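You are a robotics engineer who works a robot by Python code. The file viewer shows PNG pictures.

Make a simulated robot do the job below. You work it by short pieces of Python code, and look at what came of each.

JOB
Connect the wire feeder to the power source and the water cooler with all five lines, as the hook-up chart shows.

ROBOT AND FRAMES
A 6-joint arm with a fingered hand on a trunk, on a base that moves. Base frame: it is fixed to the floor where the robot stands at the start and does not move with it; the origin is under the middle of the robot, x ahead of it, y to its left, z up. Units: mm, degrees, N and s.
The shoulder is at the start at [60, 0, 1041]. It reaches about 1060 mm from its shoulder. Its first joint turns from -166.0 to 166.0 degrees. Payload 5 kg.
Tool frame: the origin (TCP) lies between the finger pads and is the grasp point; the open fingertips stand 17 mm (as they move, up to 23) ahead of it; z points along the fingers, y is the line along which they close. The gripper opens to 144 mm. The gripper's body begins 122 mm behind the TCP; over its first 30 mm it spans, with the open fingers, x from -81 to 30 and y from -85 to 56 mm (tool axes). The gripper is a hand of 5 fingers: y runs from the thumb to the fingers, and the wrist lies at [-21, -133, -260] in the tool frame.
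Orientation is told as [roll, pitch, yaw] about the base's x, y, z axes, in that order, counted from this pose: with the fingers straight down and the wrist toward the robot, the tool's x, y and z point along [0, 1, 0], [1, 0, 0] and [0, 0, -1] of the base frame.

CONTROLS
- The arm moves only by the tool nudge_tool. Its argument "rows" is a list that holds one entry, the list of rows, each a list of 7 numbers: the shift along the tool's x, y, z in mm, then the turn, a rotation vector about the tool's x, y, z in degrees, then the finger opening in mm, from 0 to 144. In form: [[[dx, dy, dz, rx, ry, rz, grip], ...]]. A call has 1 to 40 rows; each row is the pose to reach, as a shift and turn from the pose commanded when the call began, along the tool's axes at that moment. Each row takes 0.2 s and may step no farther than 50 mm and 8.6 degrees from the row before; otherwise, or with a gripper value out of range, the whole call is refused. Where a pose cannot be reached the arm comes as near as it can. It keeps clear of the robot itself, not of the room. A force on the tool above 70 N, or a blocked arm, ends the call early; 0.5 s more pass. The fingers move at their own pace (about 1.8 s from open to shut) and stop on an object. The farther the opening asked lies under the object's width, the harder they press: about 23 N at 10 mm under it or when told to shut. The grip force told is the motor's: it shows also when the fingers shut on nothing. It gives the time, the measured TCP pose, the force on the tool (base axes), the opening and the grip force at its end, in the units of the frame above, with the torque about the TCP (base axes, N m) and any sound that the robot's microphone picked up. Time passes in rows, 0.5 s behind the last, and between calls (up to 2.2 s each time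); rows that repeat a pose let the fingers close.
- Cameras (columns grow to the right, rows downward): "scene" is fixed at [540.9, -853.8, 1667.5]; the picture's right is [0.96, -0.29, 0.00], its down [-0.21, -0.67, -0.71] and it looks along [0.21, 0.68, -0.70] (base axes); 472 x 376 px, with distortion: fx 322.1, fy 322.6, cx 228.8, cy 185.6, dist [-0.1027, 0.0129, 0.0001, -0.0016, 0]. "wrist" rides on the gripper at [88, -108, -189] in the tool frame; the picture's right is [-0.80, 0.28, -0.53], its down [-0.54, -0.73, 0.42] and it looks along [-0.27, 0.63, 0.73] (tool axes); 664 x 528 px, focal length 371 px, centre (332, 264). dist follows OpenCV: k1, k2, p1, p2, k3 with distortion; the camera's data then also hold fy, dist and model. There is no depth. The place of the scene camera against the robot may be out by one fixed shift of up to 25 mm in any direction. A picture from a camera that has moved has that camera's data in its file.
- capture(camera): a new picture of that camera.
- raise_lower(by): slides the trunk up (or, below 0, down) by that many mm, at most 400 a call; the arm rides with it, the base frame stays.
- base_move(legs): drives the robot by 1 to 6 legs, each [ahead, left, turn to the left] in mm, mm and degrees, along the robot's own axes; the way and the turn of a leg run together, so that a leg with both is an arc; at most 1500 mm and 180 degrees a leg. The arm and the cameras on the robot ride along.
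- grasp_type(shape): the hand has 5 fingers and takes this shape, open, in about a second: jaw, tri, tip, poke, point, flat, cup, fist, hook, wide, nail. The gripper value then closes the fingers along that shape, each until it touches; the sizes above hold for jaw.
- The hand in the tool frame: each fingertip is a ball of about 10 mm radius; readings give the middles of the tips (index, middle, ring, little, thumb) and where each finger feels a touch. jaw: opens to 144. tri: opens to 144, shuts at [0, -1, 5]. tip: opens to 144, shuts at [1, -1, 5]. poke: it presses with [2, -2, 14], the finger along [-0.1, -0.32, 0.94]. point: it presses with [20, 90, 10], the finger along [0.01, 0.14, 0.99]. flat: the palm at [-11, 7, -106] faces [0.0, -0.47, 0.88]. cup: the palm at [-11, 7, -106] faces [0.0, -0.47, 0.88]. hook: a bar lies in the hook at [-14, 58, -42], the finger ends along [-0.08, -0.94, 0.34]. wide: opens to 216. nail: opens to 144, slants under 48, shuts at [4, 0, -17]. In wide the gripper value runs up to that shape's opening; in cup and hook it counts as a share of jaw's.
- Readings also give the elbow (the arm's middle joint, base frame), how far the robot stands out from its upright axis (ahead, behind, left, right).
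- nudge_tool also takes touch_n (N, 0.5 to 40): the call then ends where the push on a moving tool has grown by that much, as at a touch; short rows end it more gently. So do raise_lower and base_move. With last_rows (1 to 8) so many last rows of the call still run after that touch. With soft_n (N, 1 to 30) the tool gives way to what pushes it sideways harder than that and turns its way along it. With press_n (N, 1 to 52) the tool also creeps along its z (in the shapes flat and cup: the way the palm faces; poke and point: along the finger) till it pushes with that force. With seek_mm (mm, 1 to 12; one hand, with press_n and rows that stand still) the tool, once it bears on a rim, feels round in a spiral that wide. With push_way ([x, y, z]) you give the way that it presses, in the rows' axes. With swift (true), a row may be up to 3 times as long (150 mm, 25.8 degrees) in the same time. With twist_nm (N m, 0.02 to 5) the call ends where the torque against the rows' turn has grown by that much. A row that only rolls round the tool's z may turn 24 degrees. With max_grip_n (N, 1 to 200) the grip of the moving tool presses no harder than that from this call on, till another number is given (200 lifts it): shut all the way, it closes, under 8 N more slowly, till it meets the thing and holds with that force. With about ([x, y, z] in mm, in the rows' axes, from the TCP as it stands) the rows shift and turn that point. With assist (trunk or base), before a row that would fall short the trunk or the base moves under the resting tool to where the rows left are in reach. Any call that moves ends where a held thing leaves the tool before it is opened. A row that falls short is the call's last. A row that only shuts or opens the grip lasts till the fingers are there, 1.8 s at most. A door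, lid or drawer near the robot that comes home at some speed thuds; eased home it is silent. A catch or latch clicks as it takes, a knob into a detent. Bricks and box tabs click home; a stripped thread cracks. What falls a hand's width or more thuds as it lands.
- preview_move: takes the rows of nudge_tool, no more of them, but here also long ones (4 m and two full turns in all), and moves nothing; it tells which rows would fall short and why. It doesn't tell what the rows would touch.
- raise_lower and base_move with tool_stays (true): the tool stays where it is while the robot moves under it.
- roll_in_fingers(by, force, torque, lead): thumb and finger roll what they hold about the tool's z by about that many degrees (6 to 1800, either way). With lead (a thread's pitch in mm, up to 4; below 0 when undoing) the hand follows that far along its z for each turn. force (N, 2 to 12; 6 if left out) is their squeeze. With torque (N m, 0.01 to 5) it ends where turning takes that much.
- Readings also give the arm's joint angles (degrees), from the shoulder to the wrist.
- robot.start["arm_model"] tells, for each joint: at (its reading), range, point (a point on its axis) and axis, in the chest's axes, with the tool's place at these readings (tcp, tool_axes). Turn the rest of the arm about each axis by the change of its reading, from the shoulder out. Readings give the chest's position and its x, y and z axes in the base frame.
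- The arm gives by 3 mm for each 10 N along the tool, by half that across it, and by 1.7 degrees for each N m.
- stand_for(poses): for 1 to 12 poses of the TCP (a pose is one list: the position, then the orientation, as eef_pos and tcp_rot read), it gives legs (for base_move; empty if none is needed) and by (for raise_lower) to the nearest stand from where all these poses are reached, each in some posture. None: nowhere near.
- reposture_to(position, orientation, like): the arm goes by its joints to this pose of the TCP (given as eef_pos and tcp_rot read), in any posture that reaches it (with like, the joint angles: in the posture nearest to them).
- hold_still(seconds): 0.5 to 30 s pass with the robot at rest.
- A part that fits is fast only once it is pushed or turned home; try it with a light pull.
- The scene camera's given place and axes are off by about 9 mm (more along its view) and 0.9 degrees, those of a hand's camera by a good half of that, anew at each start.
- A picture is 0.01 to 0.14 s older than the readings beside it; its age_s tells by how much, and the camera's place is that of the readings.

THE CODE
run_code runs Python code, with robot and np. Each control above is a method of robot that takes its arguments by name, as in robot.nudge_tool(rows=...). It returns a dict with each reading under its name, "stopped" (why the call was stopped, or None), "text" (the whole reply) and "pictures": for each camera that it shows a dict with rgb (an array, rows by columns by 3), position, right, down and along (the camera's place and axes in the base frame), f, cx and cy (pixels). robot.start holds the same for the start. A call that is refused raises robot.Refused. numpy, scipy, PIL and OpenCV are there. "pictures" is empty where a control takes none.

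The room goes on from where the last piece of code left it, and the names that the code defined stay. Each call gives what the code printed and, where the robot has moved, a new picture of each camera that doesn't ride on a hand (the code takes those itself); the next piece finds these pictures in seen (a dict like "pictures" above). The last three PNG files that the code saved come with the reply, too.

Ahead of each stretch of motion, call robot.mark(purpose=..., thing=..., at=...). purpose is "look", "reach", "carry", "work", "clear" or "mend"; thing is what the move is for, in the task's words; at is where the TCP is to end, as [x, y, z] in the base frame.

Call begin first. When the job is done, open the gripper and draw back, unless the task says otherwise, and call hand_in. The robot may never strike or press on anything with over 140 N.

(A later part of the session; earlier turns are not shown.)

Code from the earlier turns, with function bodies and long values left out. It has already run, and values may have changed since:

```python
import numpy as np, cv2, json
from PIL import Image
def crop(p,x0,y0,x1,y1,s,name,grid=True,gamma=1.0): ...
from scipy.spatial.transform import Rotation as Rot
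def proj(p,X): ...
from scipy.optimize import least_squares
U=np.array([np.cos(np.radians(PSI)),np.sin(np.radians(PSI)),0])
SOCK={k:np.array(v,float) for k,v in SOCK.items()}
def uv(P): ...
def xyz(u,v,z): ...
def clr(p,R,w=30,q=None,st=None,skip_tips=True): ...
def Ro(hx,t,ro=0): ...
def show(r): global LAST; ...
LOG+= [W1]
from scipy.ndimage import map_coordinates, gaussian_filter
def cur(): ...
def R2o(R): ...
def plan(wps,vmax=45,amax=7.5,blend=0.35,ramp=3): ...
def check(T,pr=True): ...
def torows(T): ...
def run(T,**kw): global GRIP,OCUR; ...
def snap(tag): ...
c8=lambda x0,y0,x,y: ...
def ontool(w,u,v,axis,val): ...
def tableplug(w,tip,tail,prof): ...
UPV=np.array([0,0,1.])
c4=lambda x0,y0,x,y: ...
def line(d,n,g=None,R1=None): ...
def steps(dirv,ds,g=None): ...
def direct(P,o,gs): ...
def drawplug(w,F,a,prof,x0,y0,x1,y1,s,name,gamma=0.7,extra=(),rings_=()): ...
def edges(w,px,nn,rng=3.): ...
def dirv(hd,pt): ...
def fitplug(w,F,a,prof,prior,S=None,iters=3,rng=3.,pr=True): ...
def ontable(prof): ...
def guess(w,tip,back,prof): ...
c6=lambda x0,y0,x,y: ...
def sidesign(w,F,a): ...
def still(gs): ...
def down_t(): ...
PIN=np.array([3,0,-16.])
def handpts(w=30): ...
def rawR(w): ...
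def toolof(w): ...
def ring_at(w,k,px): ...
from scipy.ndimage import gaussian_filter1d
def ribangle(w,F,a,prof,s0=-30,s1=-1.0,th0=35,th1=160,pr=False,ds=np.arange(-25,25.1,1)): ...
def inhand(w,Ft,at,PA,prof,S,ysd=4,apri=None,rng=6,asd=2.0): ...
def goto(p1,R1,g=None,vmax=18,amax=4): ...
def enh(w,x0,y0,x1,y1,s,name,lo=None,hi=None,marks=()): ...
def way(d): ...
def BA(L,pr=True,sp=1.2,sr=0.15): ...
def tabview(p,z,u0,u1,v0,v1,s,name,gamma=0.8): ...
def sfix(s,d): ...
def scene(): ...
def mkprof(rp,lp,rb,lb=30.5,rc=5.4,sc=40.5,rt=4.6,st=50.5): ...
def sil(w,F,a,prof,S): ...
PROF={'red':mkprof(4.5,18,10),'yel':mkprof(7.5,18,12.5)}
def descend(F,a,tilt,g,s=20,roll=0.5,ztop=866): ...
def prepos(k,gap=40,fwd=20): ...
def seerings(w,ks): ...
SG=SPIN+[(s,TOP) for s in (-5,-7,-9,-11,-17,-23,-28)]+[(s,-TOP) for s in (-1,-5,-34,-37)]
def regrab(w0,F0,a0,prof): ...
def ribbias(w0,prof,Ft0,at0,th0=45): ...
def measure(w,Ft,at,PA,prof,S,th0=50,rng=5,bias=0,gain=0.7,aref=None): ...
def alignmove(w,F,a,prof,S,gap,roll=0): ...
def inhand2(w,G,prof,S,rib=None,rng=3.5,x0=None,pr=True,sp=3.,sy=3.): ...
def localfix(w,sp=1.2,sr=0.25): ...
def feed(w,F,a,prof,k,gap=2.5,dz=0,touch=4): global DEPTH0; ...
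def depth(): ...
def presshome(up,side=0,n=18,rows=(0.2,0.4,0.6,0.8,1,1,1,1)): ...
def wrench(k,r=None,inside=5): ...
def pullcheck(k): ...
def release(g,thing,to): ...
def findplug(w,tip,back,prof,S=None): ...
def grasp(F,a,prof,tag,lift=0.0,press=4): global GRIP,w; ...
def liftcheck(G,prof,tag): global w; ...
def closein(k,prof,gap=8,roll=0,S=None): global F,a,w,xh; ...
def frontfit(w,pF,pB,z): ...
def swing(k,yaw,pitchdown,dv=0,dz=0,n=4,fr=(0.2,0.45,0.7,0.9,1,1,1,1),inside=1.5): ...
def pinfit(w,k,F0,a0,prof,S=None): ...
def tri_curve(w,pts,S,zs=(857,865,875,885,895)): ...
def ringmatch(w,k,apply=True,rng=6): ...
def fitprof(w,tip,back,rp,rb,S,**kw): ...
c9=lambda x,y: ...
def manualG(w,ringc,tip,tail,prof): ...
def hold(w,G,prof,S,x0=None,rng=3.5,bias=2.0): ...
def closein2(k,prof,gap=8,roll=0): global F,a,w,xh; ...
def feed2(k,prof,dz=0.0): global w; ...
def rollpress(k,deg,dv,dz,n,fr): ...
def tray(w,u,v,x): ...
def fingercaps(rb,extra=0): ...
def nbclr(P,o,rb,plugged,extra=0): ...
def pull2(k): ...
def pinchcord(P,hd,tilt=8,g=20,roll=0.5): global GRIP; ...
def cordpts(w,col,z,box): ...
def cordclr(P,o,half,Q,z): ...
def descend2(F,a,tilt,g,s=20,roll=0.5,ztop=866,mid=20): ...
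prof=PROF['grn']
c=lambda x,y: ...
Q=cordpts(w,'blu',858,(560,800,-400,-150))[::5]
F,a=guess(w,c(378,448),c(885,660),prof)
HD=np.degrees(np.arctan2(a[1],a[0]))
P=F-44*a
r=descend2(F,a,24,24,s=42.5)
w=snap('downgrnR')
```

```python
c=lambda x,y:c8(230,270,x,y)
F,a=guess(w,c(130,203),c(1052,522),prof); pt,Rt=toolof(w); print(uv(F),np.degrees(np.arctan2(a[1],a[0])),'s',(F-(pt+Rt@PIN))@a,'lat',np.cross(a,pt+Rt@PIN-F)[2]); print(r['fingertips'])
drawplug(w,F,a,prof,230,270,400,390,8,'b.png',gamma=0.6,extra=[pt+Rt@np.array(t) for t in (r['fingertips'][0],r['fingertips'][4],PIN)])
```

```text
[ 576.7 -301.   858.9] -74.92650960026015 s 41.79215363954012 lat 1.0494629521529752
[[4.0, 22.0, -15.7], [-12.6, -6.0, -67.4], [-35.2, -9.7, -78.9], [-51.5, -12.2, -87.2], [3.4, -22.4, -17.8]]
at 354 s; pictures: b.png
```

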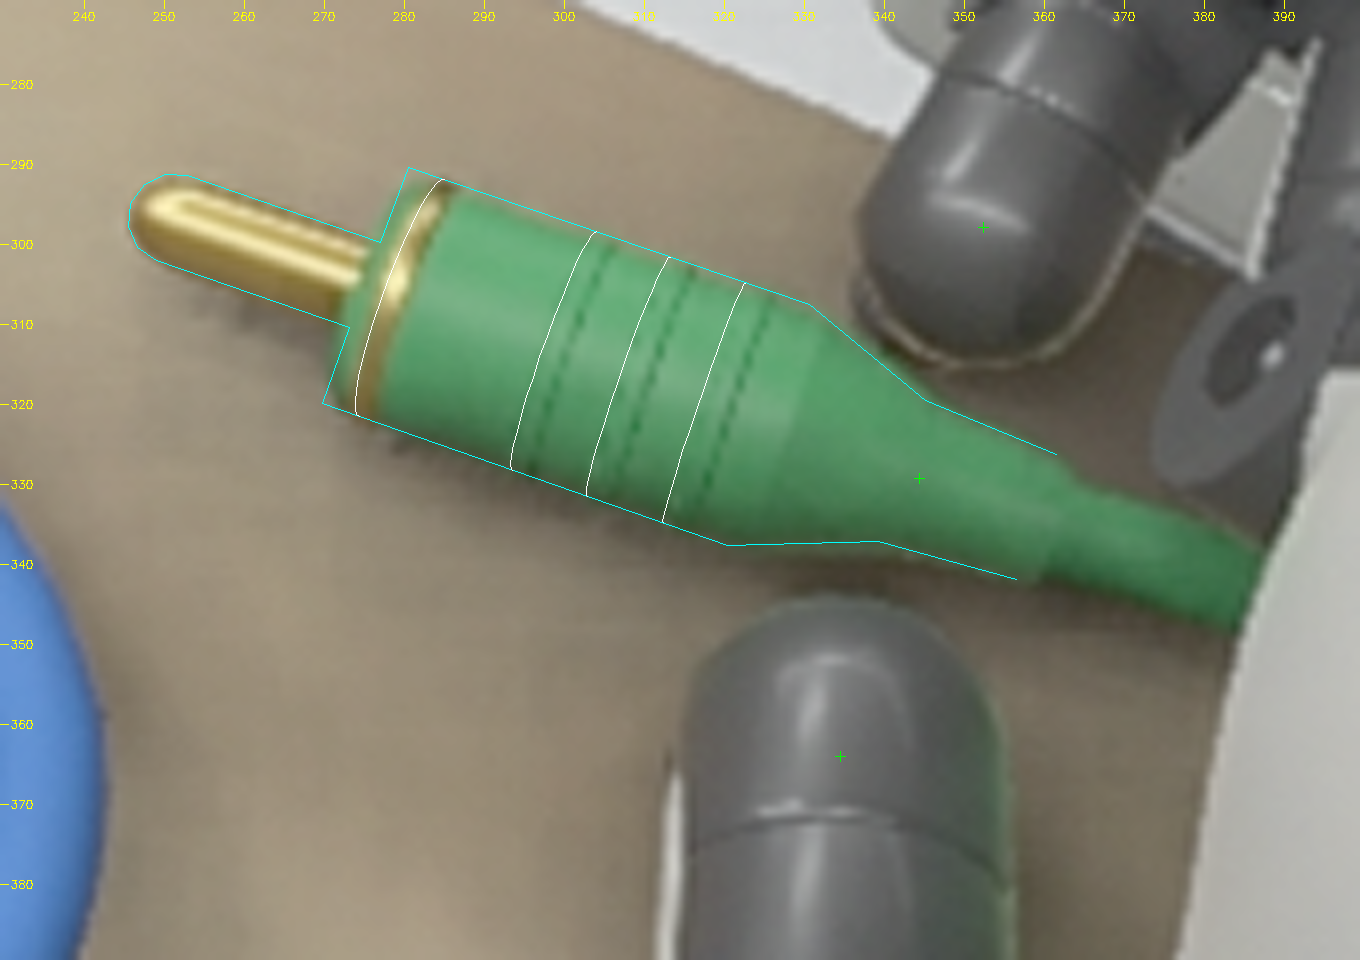

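```python
d=-2.5*a-0.8*np.cross(UPV,a)
T=steps(d,[1],g=20)+steps(d,[1,1,1],g=0)
r=robot.nudge_tool(rows=[torows(T)],press_n=4,push_way=down_t(),max_grip_n=10); GRIP=0; show(r); print(r['fingertips']); print(uv(cur()[0]+cur()[1]@PIN))
w=snap('gripgrnR'); crop(w,230,270,400,390,8,'a.png',gamma=0.6)
```

```text
{'stopped': None, 'eef_pos': [611.5, -154.2, 843.2], 'tcp_rot': [24.2, 0.7, -165.2], 'ft_force': [2.0, 0.7, 4.1], 'moment': [0.05, -0.05, 0.0], 'grip_width': 7.2, 'grasp_force': 10.2, 'joint angles': [-17.2, 3.2, 0.0, 111.8, -65.6, 130.4, 145.0]}
   extra {'mean force': [1.53, 0.49, 4.38], 'touch': [[7.2, 5.1, -14.3], None, None, None, [2.5, -10.1, -11.5]], "joints allow a turn about the tool's z of": [30.0, -110.0]}
[[5.2, 11.9, -16.7], [-12.2, -3.6, -83.3], [-34.7, -7.2, -92.0], [-52.8, -7.8, -100.2], [3.8, -14.8, -18.5]]
[ 574.7 -254.8  859. ]
at 356 s; pictures: scene, a.png
```

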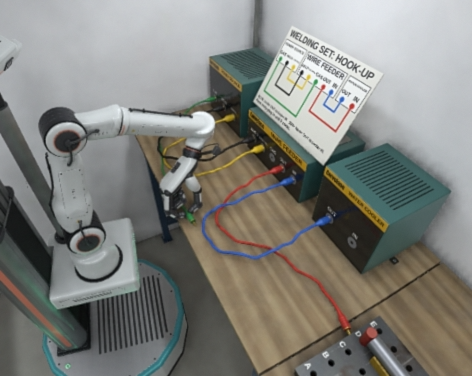

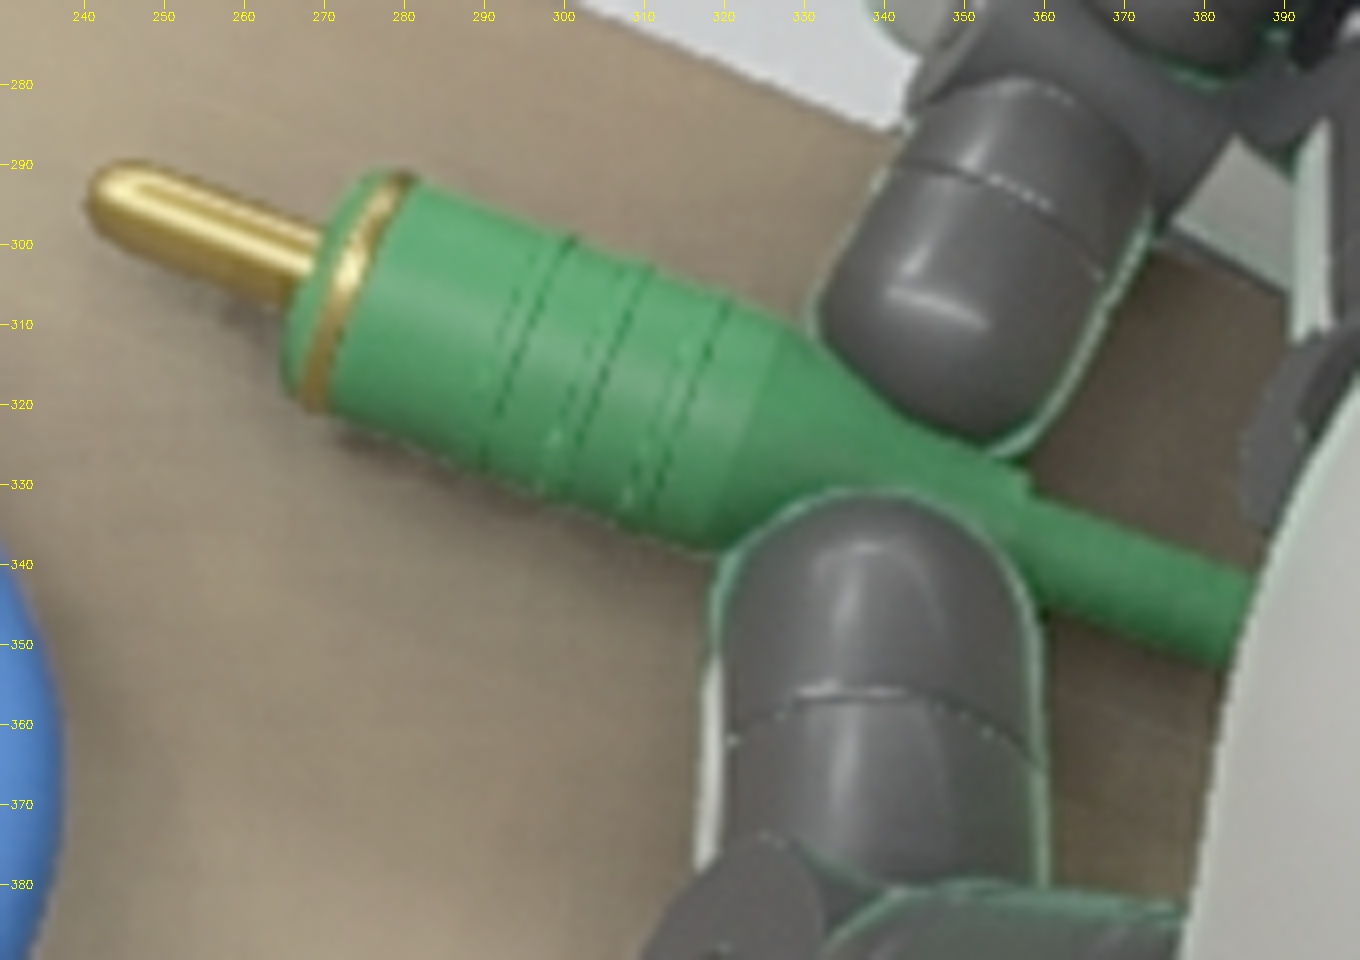

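```python
SGT=SG[:16]+[(s,g) for s in (-5,-9,-12,-18,-24,-28) for g in (1,-1)]
F,a=guess(w,c(85,182),c(1010,530),prof); F0,a0=F.copy(),a.copy()
F,a=fitplug(w,F,a,prof,lambda F_,a_:np.r_[ontable(prof)(F_,a_),(F_-F0)@a0/0.5,np.cross(a0,a_)[2]/0.03],S=SGT,rng=1.5,iters=2)
p,R=toolof(w); Ft,at=R.T@(F-p),R.T@a; PA=Ft+at*((PIN-Ft)@at); print('tool F',Ft,'PA',PA,np.round(at,3).tolist(),'pinch at s',round((PA-Ft)@at,1)); G=(Ft,at,PA)
drawplug(w,F,a,prof,230,270,400,390,8,'a.png',gamma=0.6); print('rib',ribangle(w,F,a,prof,th0=30,pr=True)[:2])
k='fGAS'
robot.mark(purpose="carry",thing="green line to feeder GAS",at=[float(x) for x in SOCK[k]-U*43])
r=run(steps(UPV,[3,9,17]),max_grip_n=200); print(r['fingertips']); w=snap('liftgrnR'); F,a,xh=inhand2(w,G,prof,SGT); drawplug(w,F,a,prof,230,270,400,390,8,'b.png',gamma=0.6); print('rib',ribangle(w,F,a,prof,th0=30,pr=True)[:2])
```

```text
fit front [ 578.  -298.6  858.9] head -76.2 pitch 0.0 n 28 med res px 0.43
tool F [42.6 -0.4  2.2] PA [  2.9  -1.3 -15.7] [0.912, 0.022, 0.41] pinch at s -43.6
[0.16, 0.18, 0.2, 0.23, 0.28, 0.35, 0.43, 0.51, 0.58, 0.62, 0.61, 0.55, 0.46, 0.37, 0.32, 0.28, 0.25]
rib (3.0, np.float64(0.62))
{'stopped': None, 'eef_pos': [610.9, -155.7, 859.4], 'tcp_rot': [24.1, 0.6, -165.4], 'ft_force': [-0.3, 0.7, -1.2], 'moment': [-0.02, 0.03, -0.01], 'grip_width': 5.0, 'grasp_force': 11.0, 'joint angles': [-17.0, 2.4, 0.0, 110.2, -68.4, 134.6, 141.6]}
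   extra {'touch': [[6.0, 5.4, -14.0], None, None, None, [5.5, -5.8, -13.8]], "joints allow a turn about the tool's z of": [30.0, -110.0]}
   pinch uv [ 573.9 -256.2  875.2] o [-75.4  24.1   0.6] aim [ 574.7 -254.8  876. ] [-75.2  24.2   0.7]
[[4.9, 11.9, -16.4], [-12.3, -3.4, -84.0], [-35.6, -6.0, -94.1], [-52.6, -7.2, -100.6], [3.2, -14.1, -17.4]]
in hand: axial,lat,out,yaw,pitch [ 1.4 -0.   0.8 -0.4  0.4] | head -76.4 pitch 0.3 res 0.20
[0.11, 0.13, 0.16, 0.19, 0.23, 0.28, 0.35, 0.42, 0.51, 0.58, 0.61, 0.6, 0.56, 0.51, 0.44, 0.35, 0.28]
rib (6.0, np.float64(0.61))
at 357 s; pictures: scene, a.png, b.png
```

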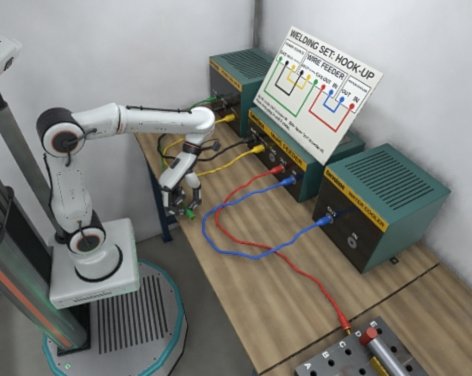

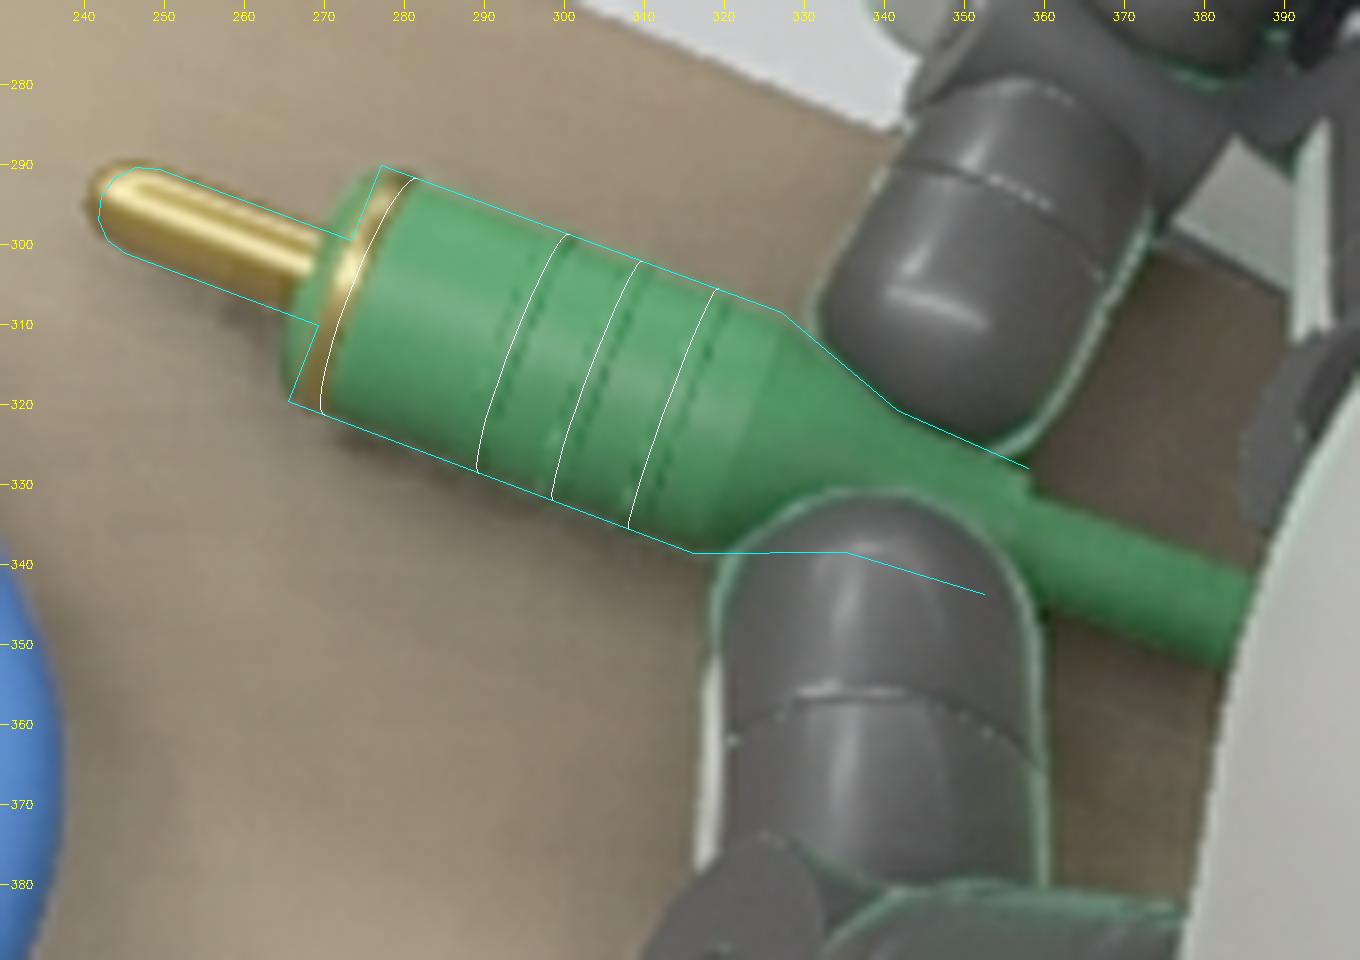

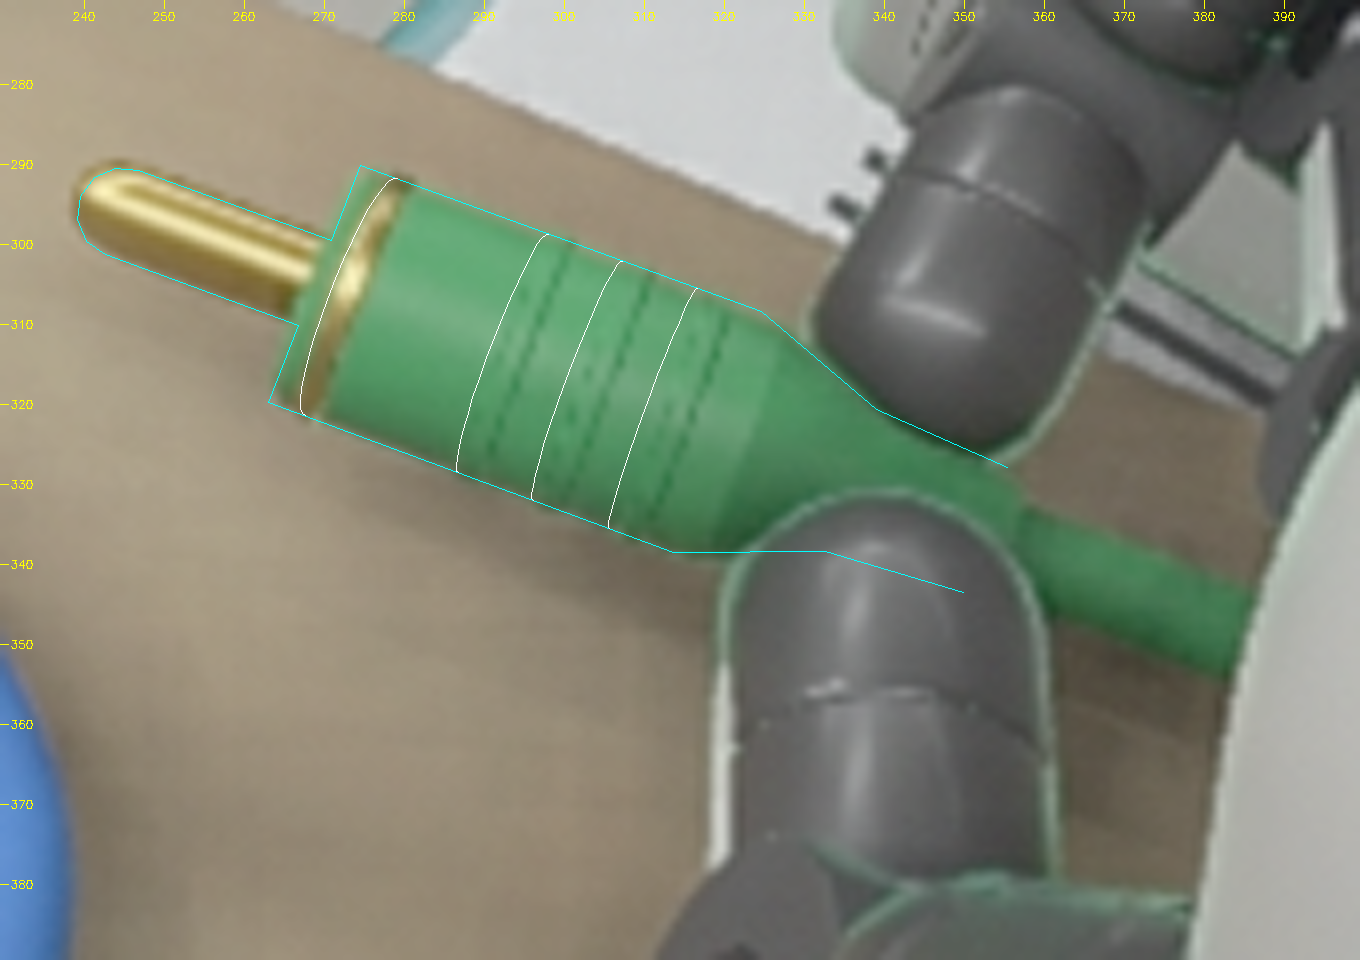

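```python
T=plan([(xyz(590,-256,915),(-62,24,2),0),(xyz(715,-240,938),(-14,24,5),0),(prepos(k,fwd=44,gap=36),(11.1,24,6),0)],vmax=32,amax=6)
ms,E,cm=check(T)
assert E<1 and cm[0]>8
r=run(T); print(r['fingertips'])
w=snap('pre'+k); seerings(w,['fGAS']); 
Image.fromarray(w['rgb']).save('w.png'); crop(w,170,240,400,390,6,'b.png',gamma=0.6)
```

```text
rows 17 maxstep 6 err 0.0 q5min 76 clear (27.0, 'table', 9) qend [-20.   3. 101. -60.  76. 100.]
{'stopped': None, 'eef_pos': [859.3, -55.0, 906.2], 'tcp_rot': [23.9, 5.6, -78.9], 'ft_force': [-0.1, 1.2, -0.6], 'moment': [0.04, -0.02, -0.01], 'grip_width': 3.2, 'grasp_force': 23.2, 'joint angles': [-20.3, 3.3, 0.0, 101.1, -60.6, 76.5, 100.4]}
   extra {'touch': [[6.8, 5.8, -12.6], None, None, None, [5.0, -7.1, -12.6]], "joints allow a turn about the tool's z of": [140.0, -60.0]}
   pinch uv [ 832.8 -205.8  922. ] o [11.1 23.9  5.6] aim [ 832.1 -205.5  922.3] [11.1 24.   6. ]
[[4.5, 10.9, -16.3], [-12.3, -3.4, -84.0], [-35.6, -6.0, -94.1], [-52.6, -7.2, -100.6], [3.2, -14.1, -17.4]]
  fGAS [187.3 270.9] [ 930.1 -206.6  919. ] R 17.45 rms 0.08 n 72
at 361 s; pictures: scene, w.png, b.png
```

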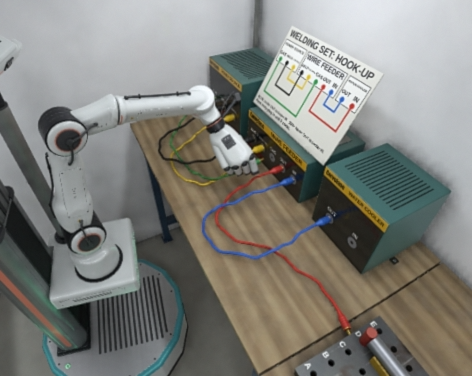

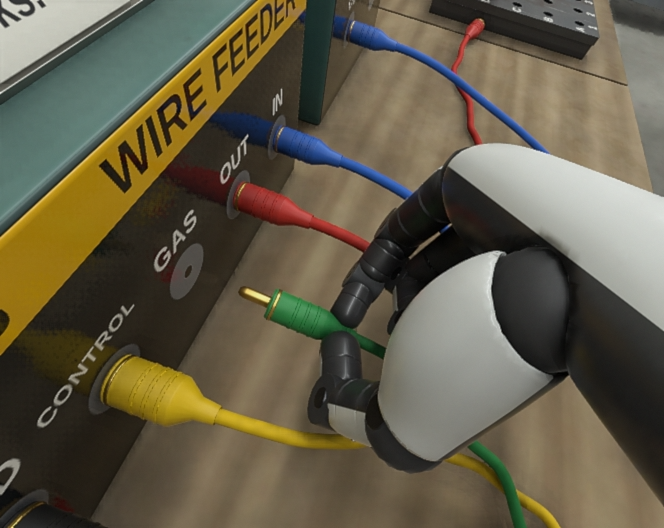

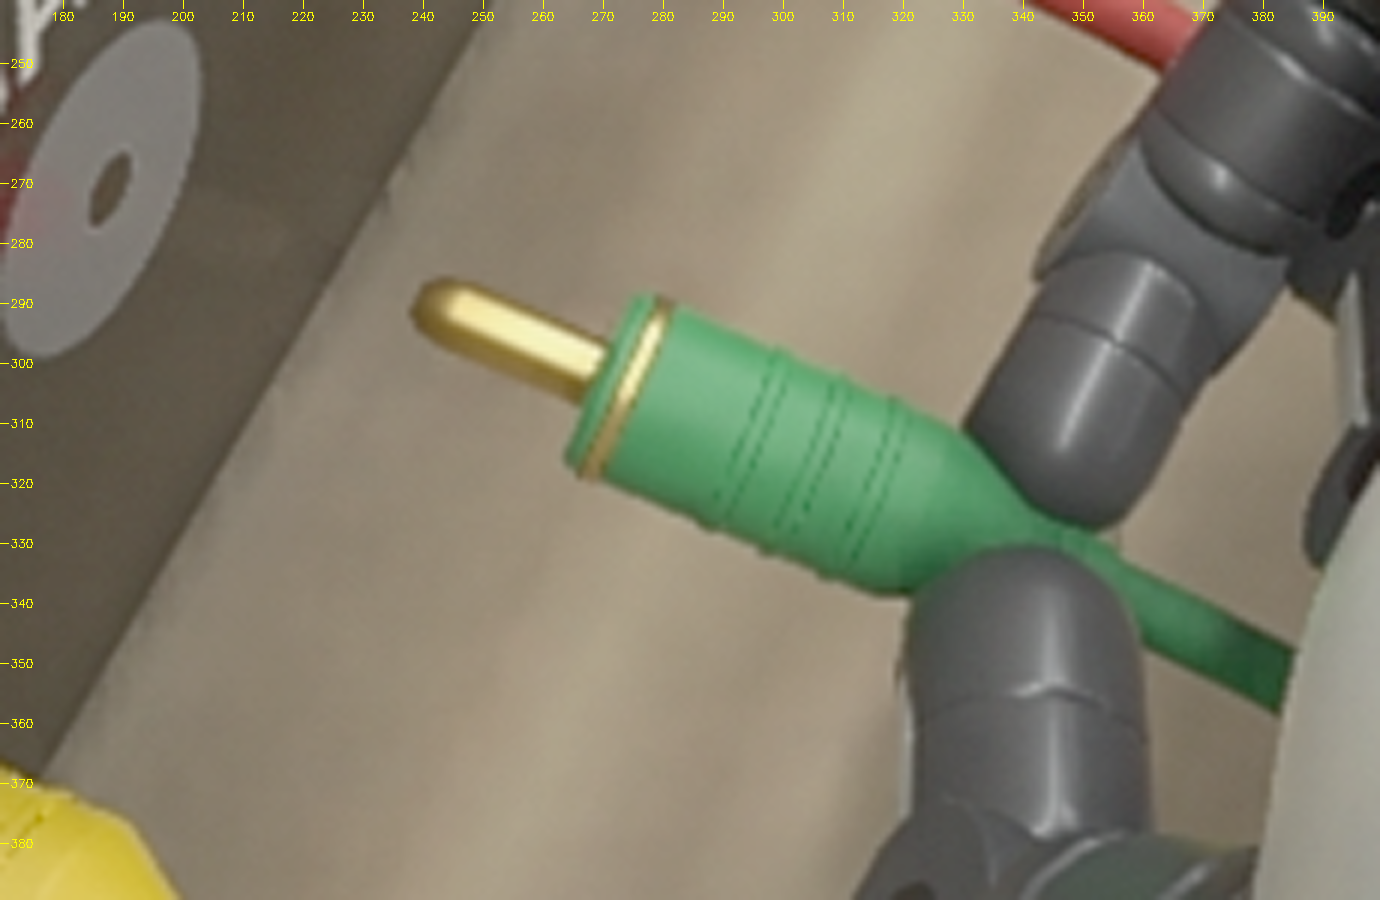

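```python
localfix(w)
def inhand3(w,G,prof,S,rib=None,rng=3.5,x0=None,lat=(0,0.5),so=4.,sp=12.,sy=8.,sr=2.,pr=True):
    Ft0,at0,PA=G; p,R=toolof(w); yv=np.array([0,1.,0]); yv=yv-(yv@at0)*at0; yv/=np.linalg.norm(yv); dn=np.cross(at0,yv); dn*=np.sign(dn[2]); L=(Ft0-PA)@at0
    def mk(x):
        a=at0+np.tan(np.radians(x[3]))*yv-np.tan(np.radians(x[4]))*dn; a/=np.linalg.norm(a); Fq=PA+x[1]*yv+x[2]*dn+(L+x[0])*a; return p+R@Fq,R@a
    x=np.zeros(5) if x0 is None else x0.copy(); d=p+R@PA-w['position']; d/=np.linalg.norm(d)
    for it in range(5):
        px,nn=sil(w,*mk(x),prof,S); E,Gd=edges(w,px,nn,rng if it<3 else 1.5); ok=Gd>4
        def f(x):
            F,a=mk(x); e=((sil(w,F,a,prof,S)[0]-E)*nn).sum(1)[ok]/0.5; e=np.sign(e)*np.sqrt(2*np.log1p(e*e/2))*0.6
            pri=[x[0]/3,(x[1]-lat[0])/lat[1],(x[2]-1)/so,x[3]/sy,(x[4])/sp]
            if rib is not None: pri.append(np.degrees((a-rib)@d)/sr)
            return np.r_[e,pri]
        s=least_squares(f,x); x=s.x
    F,a=mk(x)
    if pr: print('in hand: axial,lat,out,yaw,pitch',x,'| head %.1f pitch %.1f'%(np.degrees(np.arctan2(a[1],a[0])),np.degrees(np.arcsin(a[2]))),'res %.2f'%np.median(np.abs(s.fun[:ok.sum()])))
    return F,a,x
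def hold3(w,G,prof,S,x0=None,rng=4.5,bias=3.0,lat=(0,0.5)):
    F,a,x=inhand3(w,G,prof,S,rng=rng,x0=x0,lat=lat,sp=4)
    de,sc,_=ribangle(w,F,a,prof,th0=30,pr=True); C=F-16*a; d=C-w['position']; n=np.cross(a,d); n/=np.linalg.norm(n)
    if (proj(w,C+n)-proj(w,C))[1]>0: n=-n
    rib=Rot.from_rotvec(n*np.radians(de-bias)).apply(a); print('rib',de,sc)
    return inhand3(w,G,prof,S,rib=rib,rng=2,x0=x,lat=lat)
F,a,xh=hold3(w,G,prof,SGT,x0=np.array([1.4,0,2,1,0]))
print('tip rel socket',uv(F+a*18-SOCK[k]))
drawplug(w,F,a,prof,230,270,400,390,8,'b.png',gamma=0.6)
```

```text
picture pose fix [0.77, -0.14, 0.2, -0.03, -0.13, 0.12] cost 1.7
in hand: axial,lat,out,yaw,pitch [ 0.2 -0.   1.7  2.5 -0.3] | head 7.4 pitch -0.8 res 0.32
[0.18, 0.2, 0.22, 0.25, 0.27, 0.29, 0.31, 0.35, 0.41, 0.48, 0.55, 0.61, 0.65, 0.63, 0.57, 0.47, 0.38]
rib 12.0 0.65
in hand: axial,lat,out,yaw,pitch [-1.5  0.   2.1 -1.4  7. ] | head 10.6 pitch 6.8 res 0.39
tip rel socket [-36.4   2.    4.2]
at 361 s; pictures: b.png
```

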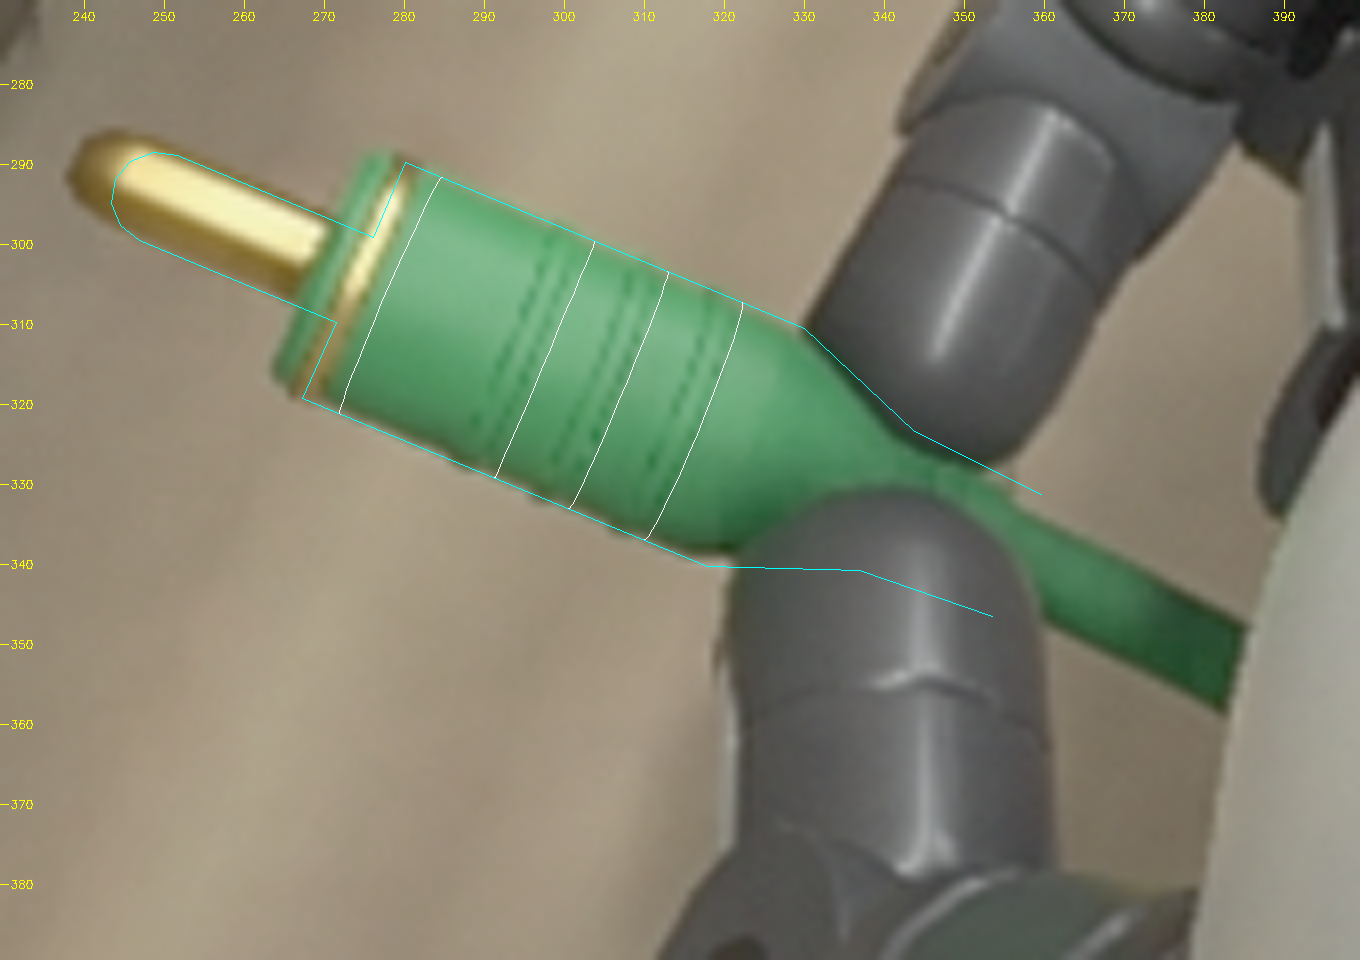

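```python
def unwrap(w,F,a,rb,ss,th):
    C=F-16*a; d=C-w['position']; n=np.cross(a,d); n/=np.linalg.norm(n)
    if (proj(w,C+n)-proj(w,C))[1]>0: n=-n
    m=np.cross(a,n); m*=-np.sign(m@d)
    P=F+ss[None,:,None]*a+rb*(np.cos(th)[:,None,None]*n+np.sin(th)[:,None,None]*m); q=proj(w,P.reshape(-1,3))
    return np.stack([map_coordinates(w['rgb'][...,c].astype(float),[q[:,1],q[:,0]],order=3).reshape(P.shape[:2]) for c in range(3)],-1)
def axialprof(w,F,a,ss):
    q=proj(w,F+np.outer(ss,a)); return np.stack([map_coordinates(w['rgb'][...,c].astype(float),[q[:,1],q[:,0]],order=3) for c in range(3)],-1)
def tipshift(w,F,a):
    ss=np.arange(12,26,0.1); I=axialprof(w,F,a,ss); lab=cv2.cvtColor((I[None]/255).astype(np.float32),cv2.COLOR_RGB2LAB)[0]; b=lab[:,2]; bg=np.median(b[-15:]); pk=b[:40].mean()
    i=np.nonzero(b>(bg+pk)/2)[0][-1]; return ss[i]-18
def curves(w,F,a,rb=8.9,pr=True):
    ss=np.arange(-33,4,0.1); th=np.radians(np.arange(18,163,4.)); I=unwrap(w,F,a,rb+0.15,ss,th)
    g=I[...,0]/(I[...,0]+I[...,1]+1); out={}
    X=np.c_[np.ones(len(th)),np.cos(th),np.sin(th)]; sel=(ss>-7.5)&(ss<0.5); cs=[]
    for i in range(len(th)):
        y=g[i,sel]; j=y[12:-8].argmax()+12; base=np.percentile(y,15); wt=np.clip(y-base-0.4*(y[j]-base),0,None)*(np.abs(np.arange(len(y))-j)<18); cs.append((wt*ss[sel]).sum()/wt.sum())
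    cs=np.array(cs); c=least_squares(lambda c:X@c-cs,[-2.8,0,0],loss='soft_l1',f_scale=0.1).x; out['gold']=c
    L=np.log(I[...,1]+10)+np.log(I[...,0]+10); L=L-gaussian_filter1d(L,12,axis=1); sel=(ss>-29)&(ss<-11); best=[]
    for B in np.arange(-2.5,2.51,0.05):
        for A in np.arange(-0.8,0.81,0.1):
            M=np.stack([np.interp(ss[sel]+A*np.cos(t)+B*(np.sin(t)-0.75),ss,L[i]) for i,t in enumerate(th)]); best.append(((M.mean(0)**2).mean(),A,B))
    sc,A,B=max(best); M=np.stack([np.interp(ss[sel]+A*np.cos(t)+B*(np.sin(t)-0.75),ss,L[i]) for i,t in enumerate(th)]).mean(0)
    mins=[round(ss[sel][i],1) for i in range(1,len(M)-1) if M[i]<M[i-1] and M[i]<M[i+1] and M[i]<-0.25*np.abs(M).max()]
    if pr: print('gold s0,A,B',np.round(c,2).tolist(),'apex',round(c[0]+c[2],2),'tilt deg',round(np.degrees(c[2]/rb),1),'| grooves A %.1f B %.2f tilt %.1f'%(A,B,np.degrees(B/rb)),mins,'tip',round(tipshift(w,F,a),2))
    return I,c,B
wc=[x for x in LOG if x['tag']=='gripgrnR'][-1]; wd=[x for x in LOG if x['tag']=='downgrnR'][-1]; wl=[x for x in LOG if x['tag']=='liftgrnR'][-1]
ims=[]
for ww,tp,tl in ((wd,(130,203),(1052,522)),(wc,(85,182),(1010,530))):
    Fq,aq=guess(ww,c(*tp),c(*tl),prof); F0,a0=Fq.copy(),aq.copy()
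    Fq,aq=fitplug(ww,Fq,aq,prof,lambda F_,a_:np.r_[ontable(prof)(F_,a_),(F_-F0)@a0/0.1,np.cross(a0,a_)[2]/0.03],S=SGT[4:],rng=1.5,iters=2)
    ims.append(curves(ww,Fq,aq)[0])
Fq=F+a*3; ims.append(curves(w,Fq,a)[0])
Image.fromarray(cv2.resize(np.clip(np.concatenate(ims,0),0,255).astype(np.uint8),None,fx=3,fy=6,interpolation=cv2.INTER_CUBIC)).save('a.png')
```

```text
fit front [ 577.1 -301.   858.9] head -74.2 pitch 0.0 n 24 med res px 0.52
gold s0,A,B [-3.09, 0.02, -0.32] apex -3.41 tilt deg -2.1 | grooves A -0.1 B -0.00 tilt -0.0 [np.float64(-27.9), np.float64(-22.0), np.float64(-16.1)] tip -1.0
fit front [ 578.1 -300.1  858.9] head -76.3 pitch 0.0 n 24 med res px 0.48
gold s0,A,B [-1.03, 1.44, -2.62] apex -3.65 tilt deg -16.9 | grooves A -0.1 B -0.30 tilt -1.9 [np.float64(-28.5), np.float64(-22.5), np.float64(-16.6)] tip -1.1
gold s0,A,B [-3.17, -0.09, -0.57] apex -3.75 tilt deg -3.7 | grooves A -0.0 B -0.45 tilt -2.9 [np.float64(-28.3), np.float64(-26.6), np.float64(-22.4), np.float64(-20.7), np.float64(-16.4), np.float64(-14.8)] tip -1.1
at 361 s; pictures: a.png
```

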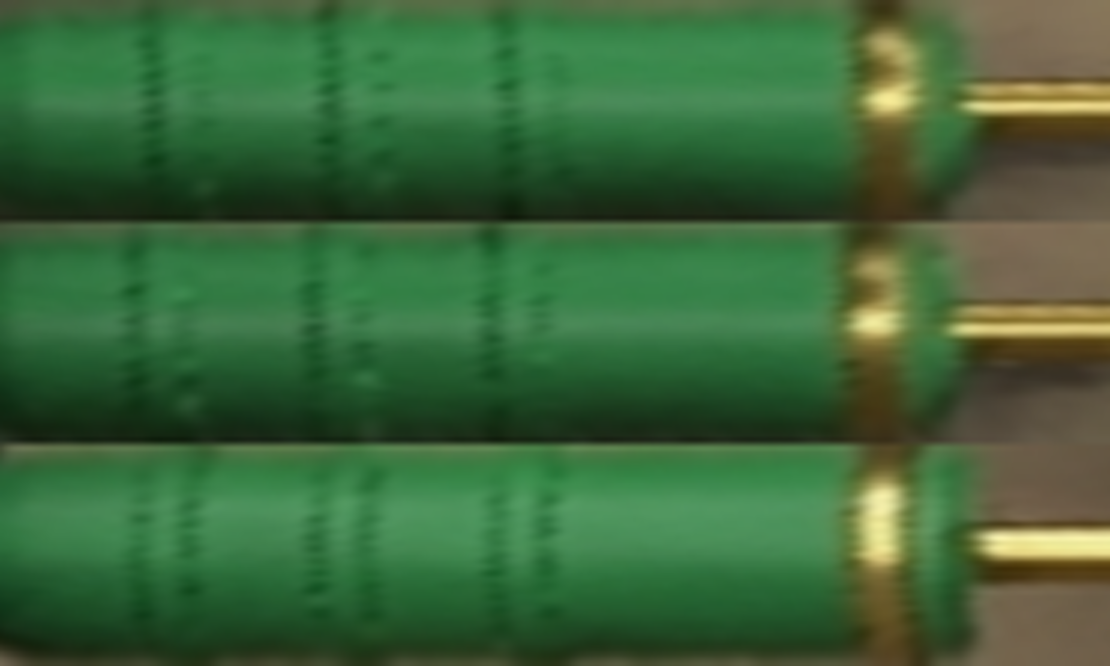

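```python
def towardcam(w,F,a,deg):
    C=F-16*a; d=C-w['position']; d/=np.linalg.norm(d); m=-(d-(d@a)*a); m/=np.linalg.norm(m); return a*np.cos(np.radians(deg))+m*np.sin(np.radians(deg))
rib=towardcam(w,F,a,1.5)
x0=xh+np.array([3,0,0,0,0]); 
F,a,xh=inhand3(w,G,prof,SGT,rib=rib,rng=1.5,x0=x0,lat=(-0.3,0.4),sr=0.3)
curves(w,F,a); print('tip rel socket',uv(F+a*18-SOCK[k]))
drawplug(w,F,a,prof,230,270,400,390,8,'b.png',gamma=0.6)
p1,R1=alignmove(w,F,a,prof,SOCK[k],8); print(R2o(R1),clr(p1+U*30,R1,8)); print(nbclr(p1+R1@PIN+U*29,R2o(R1),3.5,{'fCTRL':'yel','fOUT':'red'}))
```

```text
in hand: axial,lat,out,yaw,pitch [ 1.3 -0.2  1.7 -2.   8.3] | head 11.1 pitch 8.2 res 0.33
gold s0,A,B [-3.02, -0.06, -0.34] apex -3.36 tilt deg -2.2 | grooves A -0.0 B -0.40 tilt -2.6 [np.float64(-27.8), np.float64(-26.2), np.float64(-21.9), np.float64(-20.3), np.float64(-16.0), np.float64(-14.3)] tip -1.2
tip rel socket [-33.9   2.7   6.4]
tip now rel socket (u,v,z) [-33.9   2.7   6.4] turn 8.3
[ 9.3 15.7  5.6] (33.0, 'feeder', 1)
{'fCTRL': (12.0, 'thumb1.0'), 'fOUT': (13.5, 'index1.5')}
at 361 s; pictures: b.png
```

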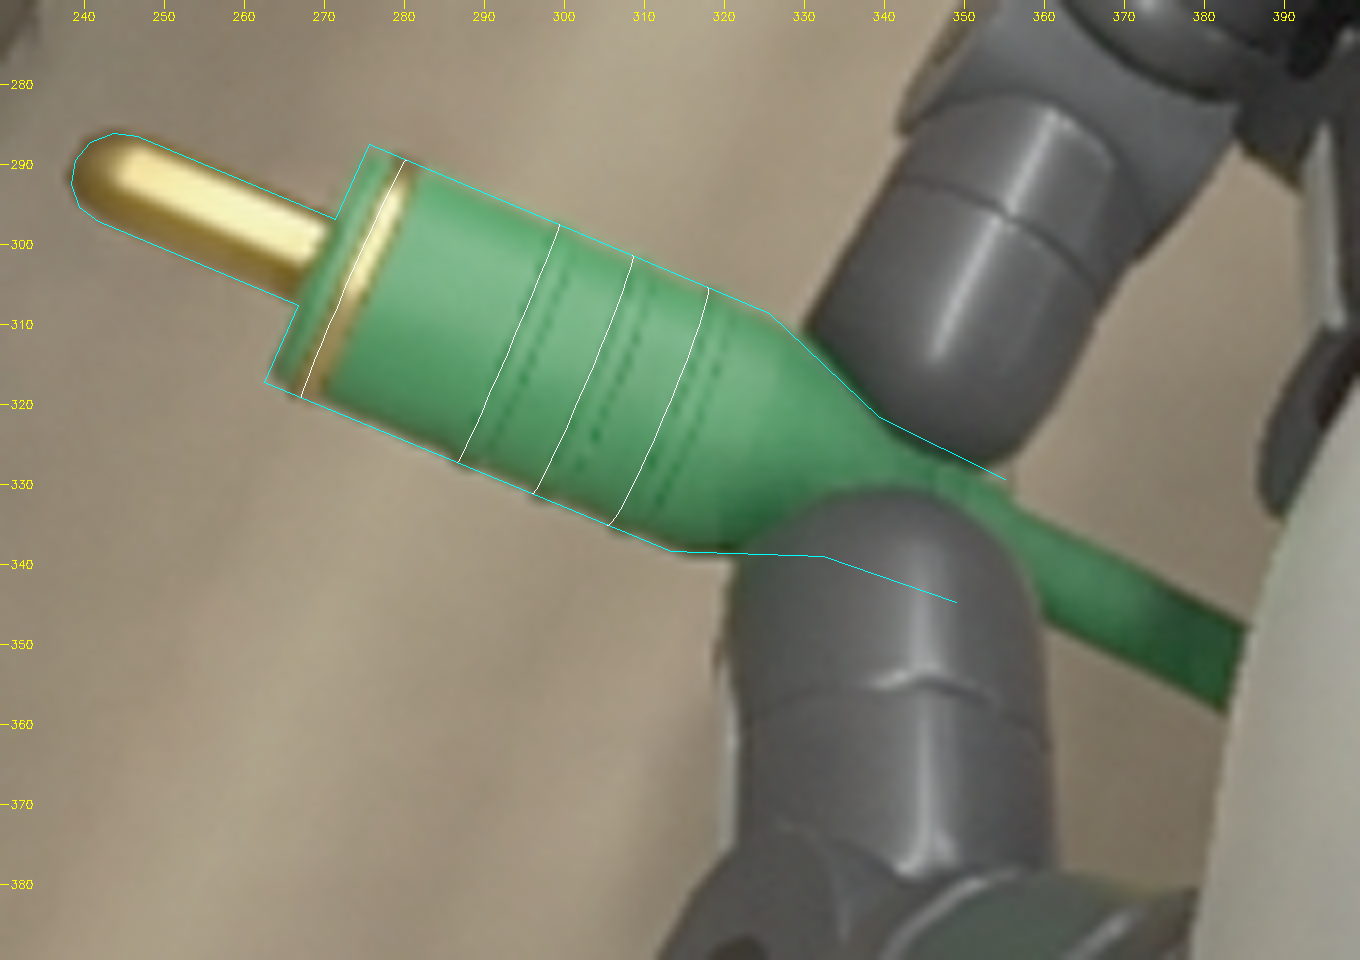

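```python
p1,R1=alignmove(w,F,a,prof,SOCK[k],7); T=goto(p1,R1,amax=3); check(T); r=run(T)
w=snap('at'+k); seerings(w,[k])
if k in w['rings']: localfix(w)
else: ringmatch(w,k)
def refine(w,x0,n=2):
    Fq,aq,x=inhand3(w,G,prof,SGT,rng=2.5,x0=x0,lat=(-0.3,0.4),rib=mkhand(w,G,x0)[1],sr=0.5,pr=False)
    for i in range(n):
        I,cg,B=curves(w,Fq,aq,pr=False); dg=-(np.degrees(cg[2]/8.9)+2.1); db=-(np.degrees(B/8.9)+2.0); de=np.clip((dg+db)/2,-6,6)
        Fq,aq,x=inhand3(w,G,prof,SGT,rib=towardcam(w,Fq,aq,de),rng=1.5,x0=x,lat=(-0.3,0.4),sr=0.3,pr=(i==n-1)); print('corr',round(dg,1),round(db,1))
    curves(w,Fq,aq); return Fq,aq,x
def mkhand(w,G,x):
    Ft0,at0,PA=G; p,R=toolof(w); yv=np.array([0,1.,0]); yv=yv-(yv@at0)*at0; yv/=np.linalg.norm(yv); dn=np.cross(at0,yv); dn*=np.sign(dn[2]); L=(Ft0-PA)@at0
    a=at0+np.tan(np.radians(x[3]))*yv-np.tan(np.radians(x[4]))*dn; a/=np.linalg.norm(a); Fq=PA+x[1]*yv+x[2]*dn+(L+x[0])*a; return p+R@Fq,R@a
F,a,xh=refine(w,xh); print('tip rel socket',uv(F+a*18-SOCK[k]))
drawplug(w,F,a,prof,200,250,370,370,8,'b.png',gamma=0.6,rings_=[SOCK[k]])
```

```text
tip now rel socket (u,v,z) [-33.9   2.7   6.4] turn 8.3
rows 4 maxstep 5 err 0.0 q5min 78 clear (62.0, 'feeder', 1) qend [-19.  13.  87. -61.  89.  87.]
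{'stopped': None, 'eef_pos': [882.8, -51.5, 905.9], 'tcp_rot': [15.5, 6.0, -80.5], 'ft_force': [-0.4, 0.2, -0.3], 'moment': [0.0, -0.02, 0.0], 'grip_width': 2.8, 'grasp_force': 10.1, 'joint angles': [-19.0, 12.6, 0.0, 87.4, -60.5, 88.5, 87.2]}
   extra {'touch': [[5.5, 5.4, -12.9], None, None, None, [5.4, -5.6, -14.1]], "joints allow a turn about the tool's z of": [80.0, -70.0]}
   pinch uv [ 858.8 -206.6  922. ] o [ 9.5 15.5  6. ] aim [ 859.3 -207.5  924.4] [ 9.3 15.7  5.6]
  fGAS [226.4 283. ] [ 930.1 -210.3  911.1] R 18.03 rms 0.16 n 58
picture pose fix [1.21, 0.66, 1.48, -0.0, -0.08, 0.1] cost 6.4
corr 2.8 1.5
in hand: axial,lat,out,yaw,pitch [ 1.4 -0.2  1.6 -3.5 10.3] | head 11.5 pitch 1.8 res 0.29
corr 0.8 -0.1
gold s0,A,B [-2.75, -0.06, -0.39] apex -3.15 tilt deg -2.5 | grooves A -0.0 B -0.00 tilt -0.0 [np.float64(-27.6), np.float64(-25.9), np.float64(-21.7), np.float64(-20.0), np.float64(-15.8), np.float64(-14.1)] tip -2.2
tip rel socket [-7.4  1.5  1.2]
at 363 s; pictures: scene, b.png
```

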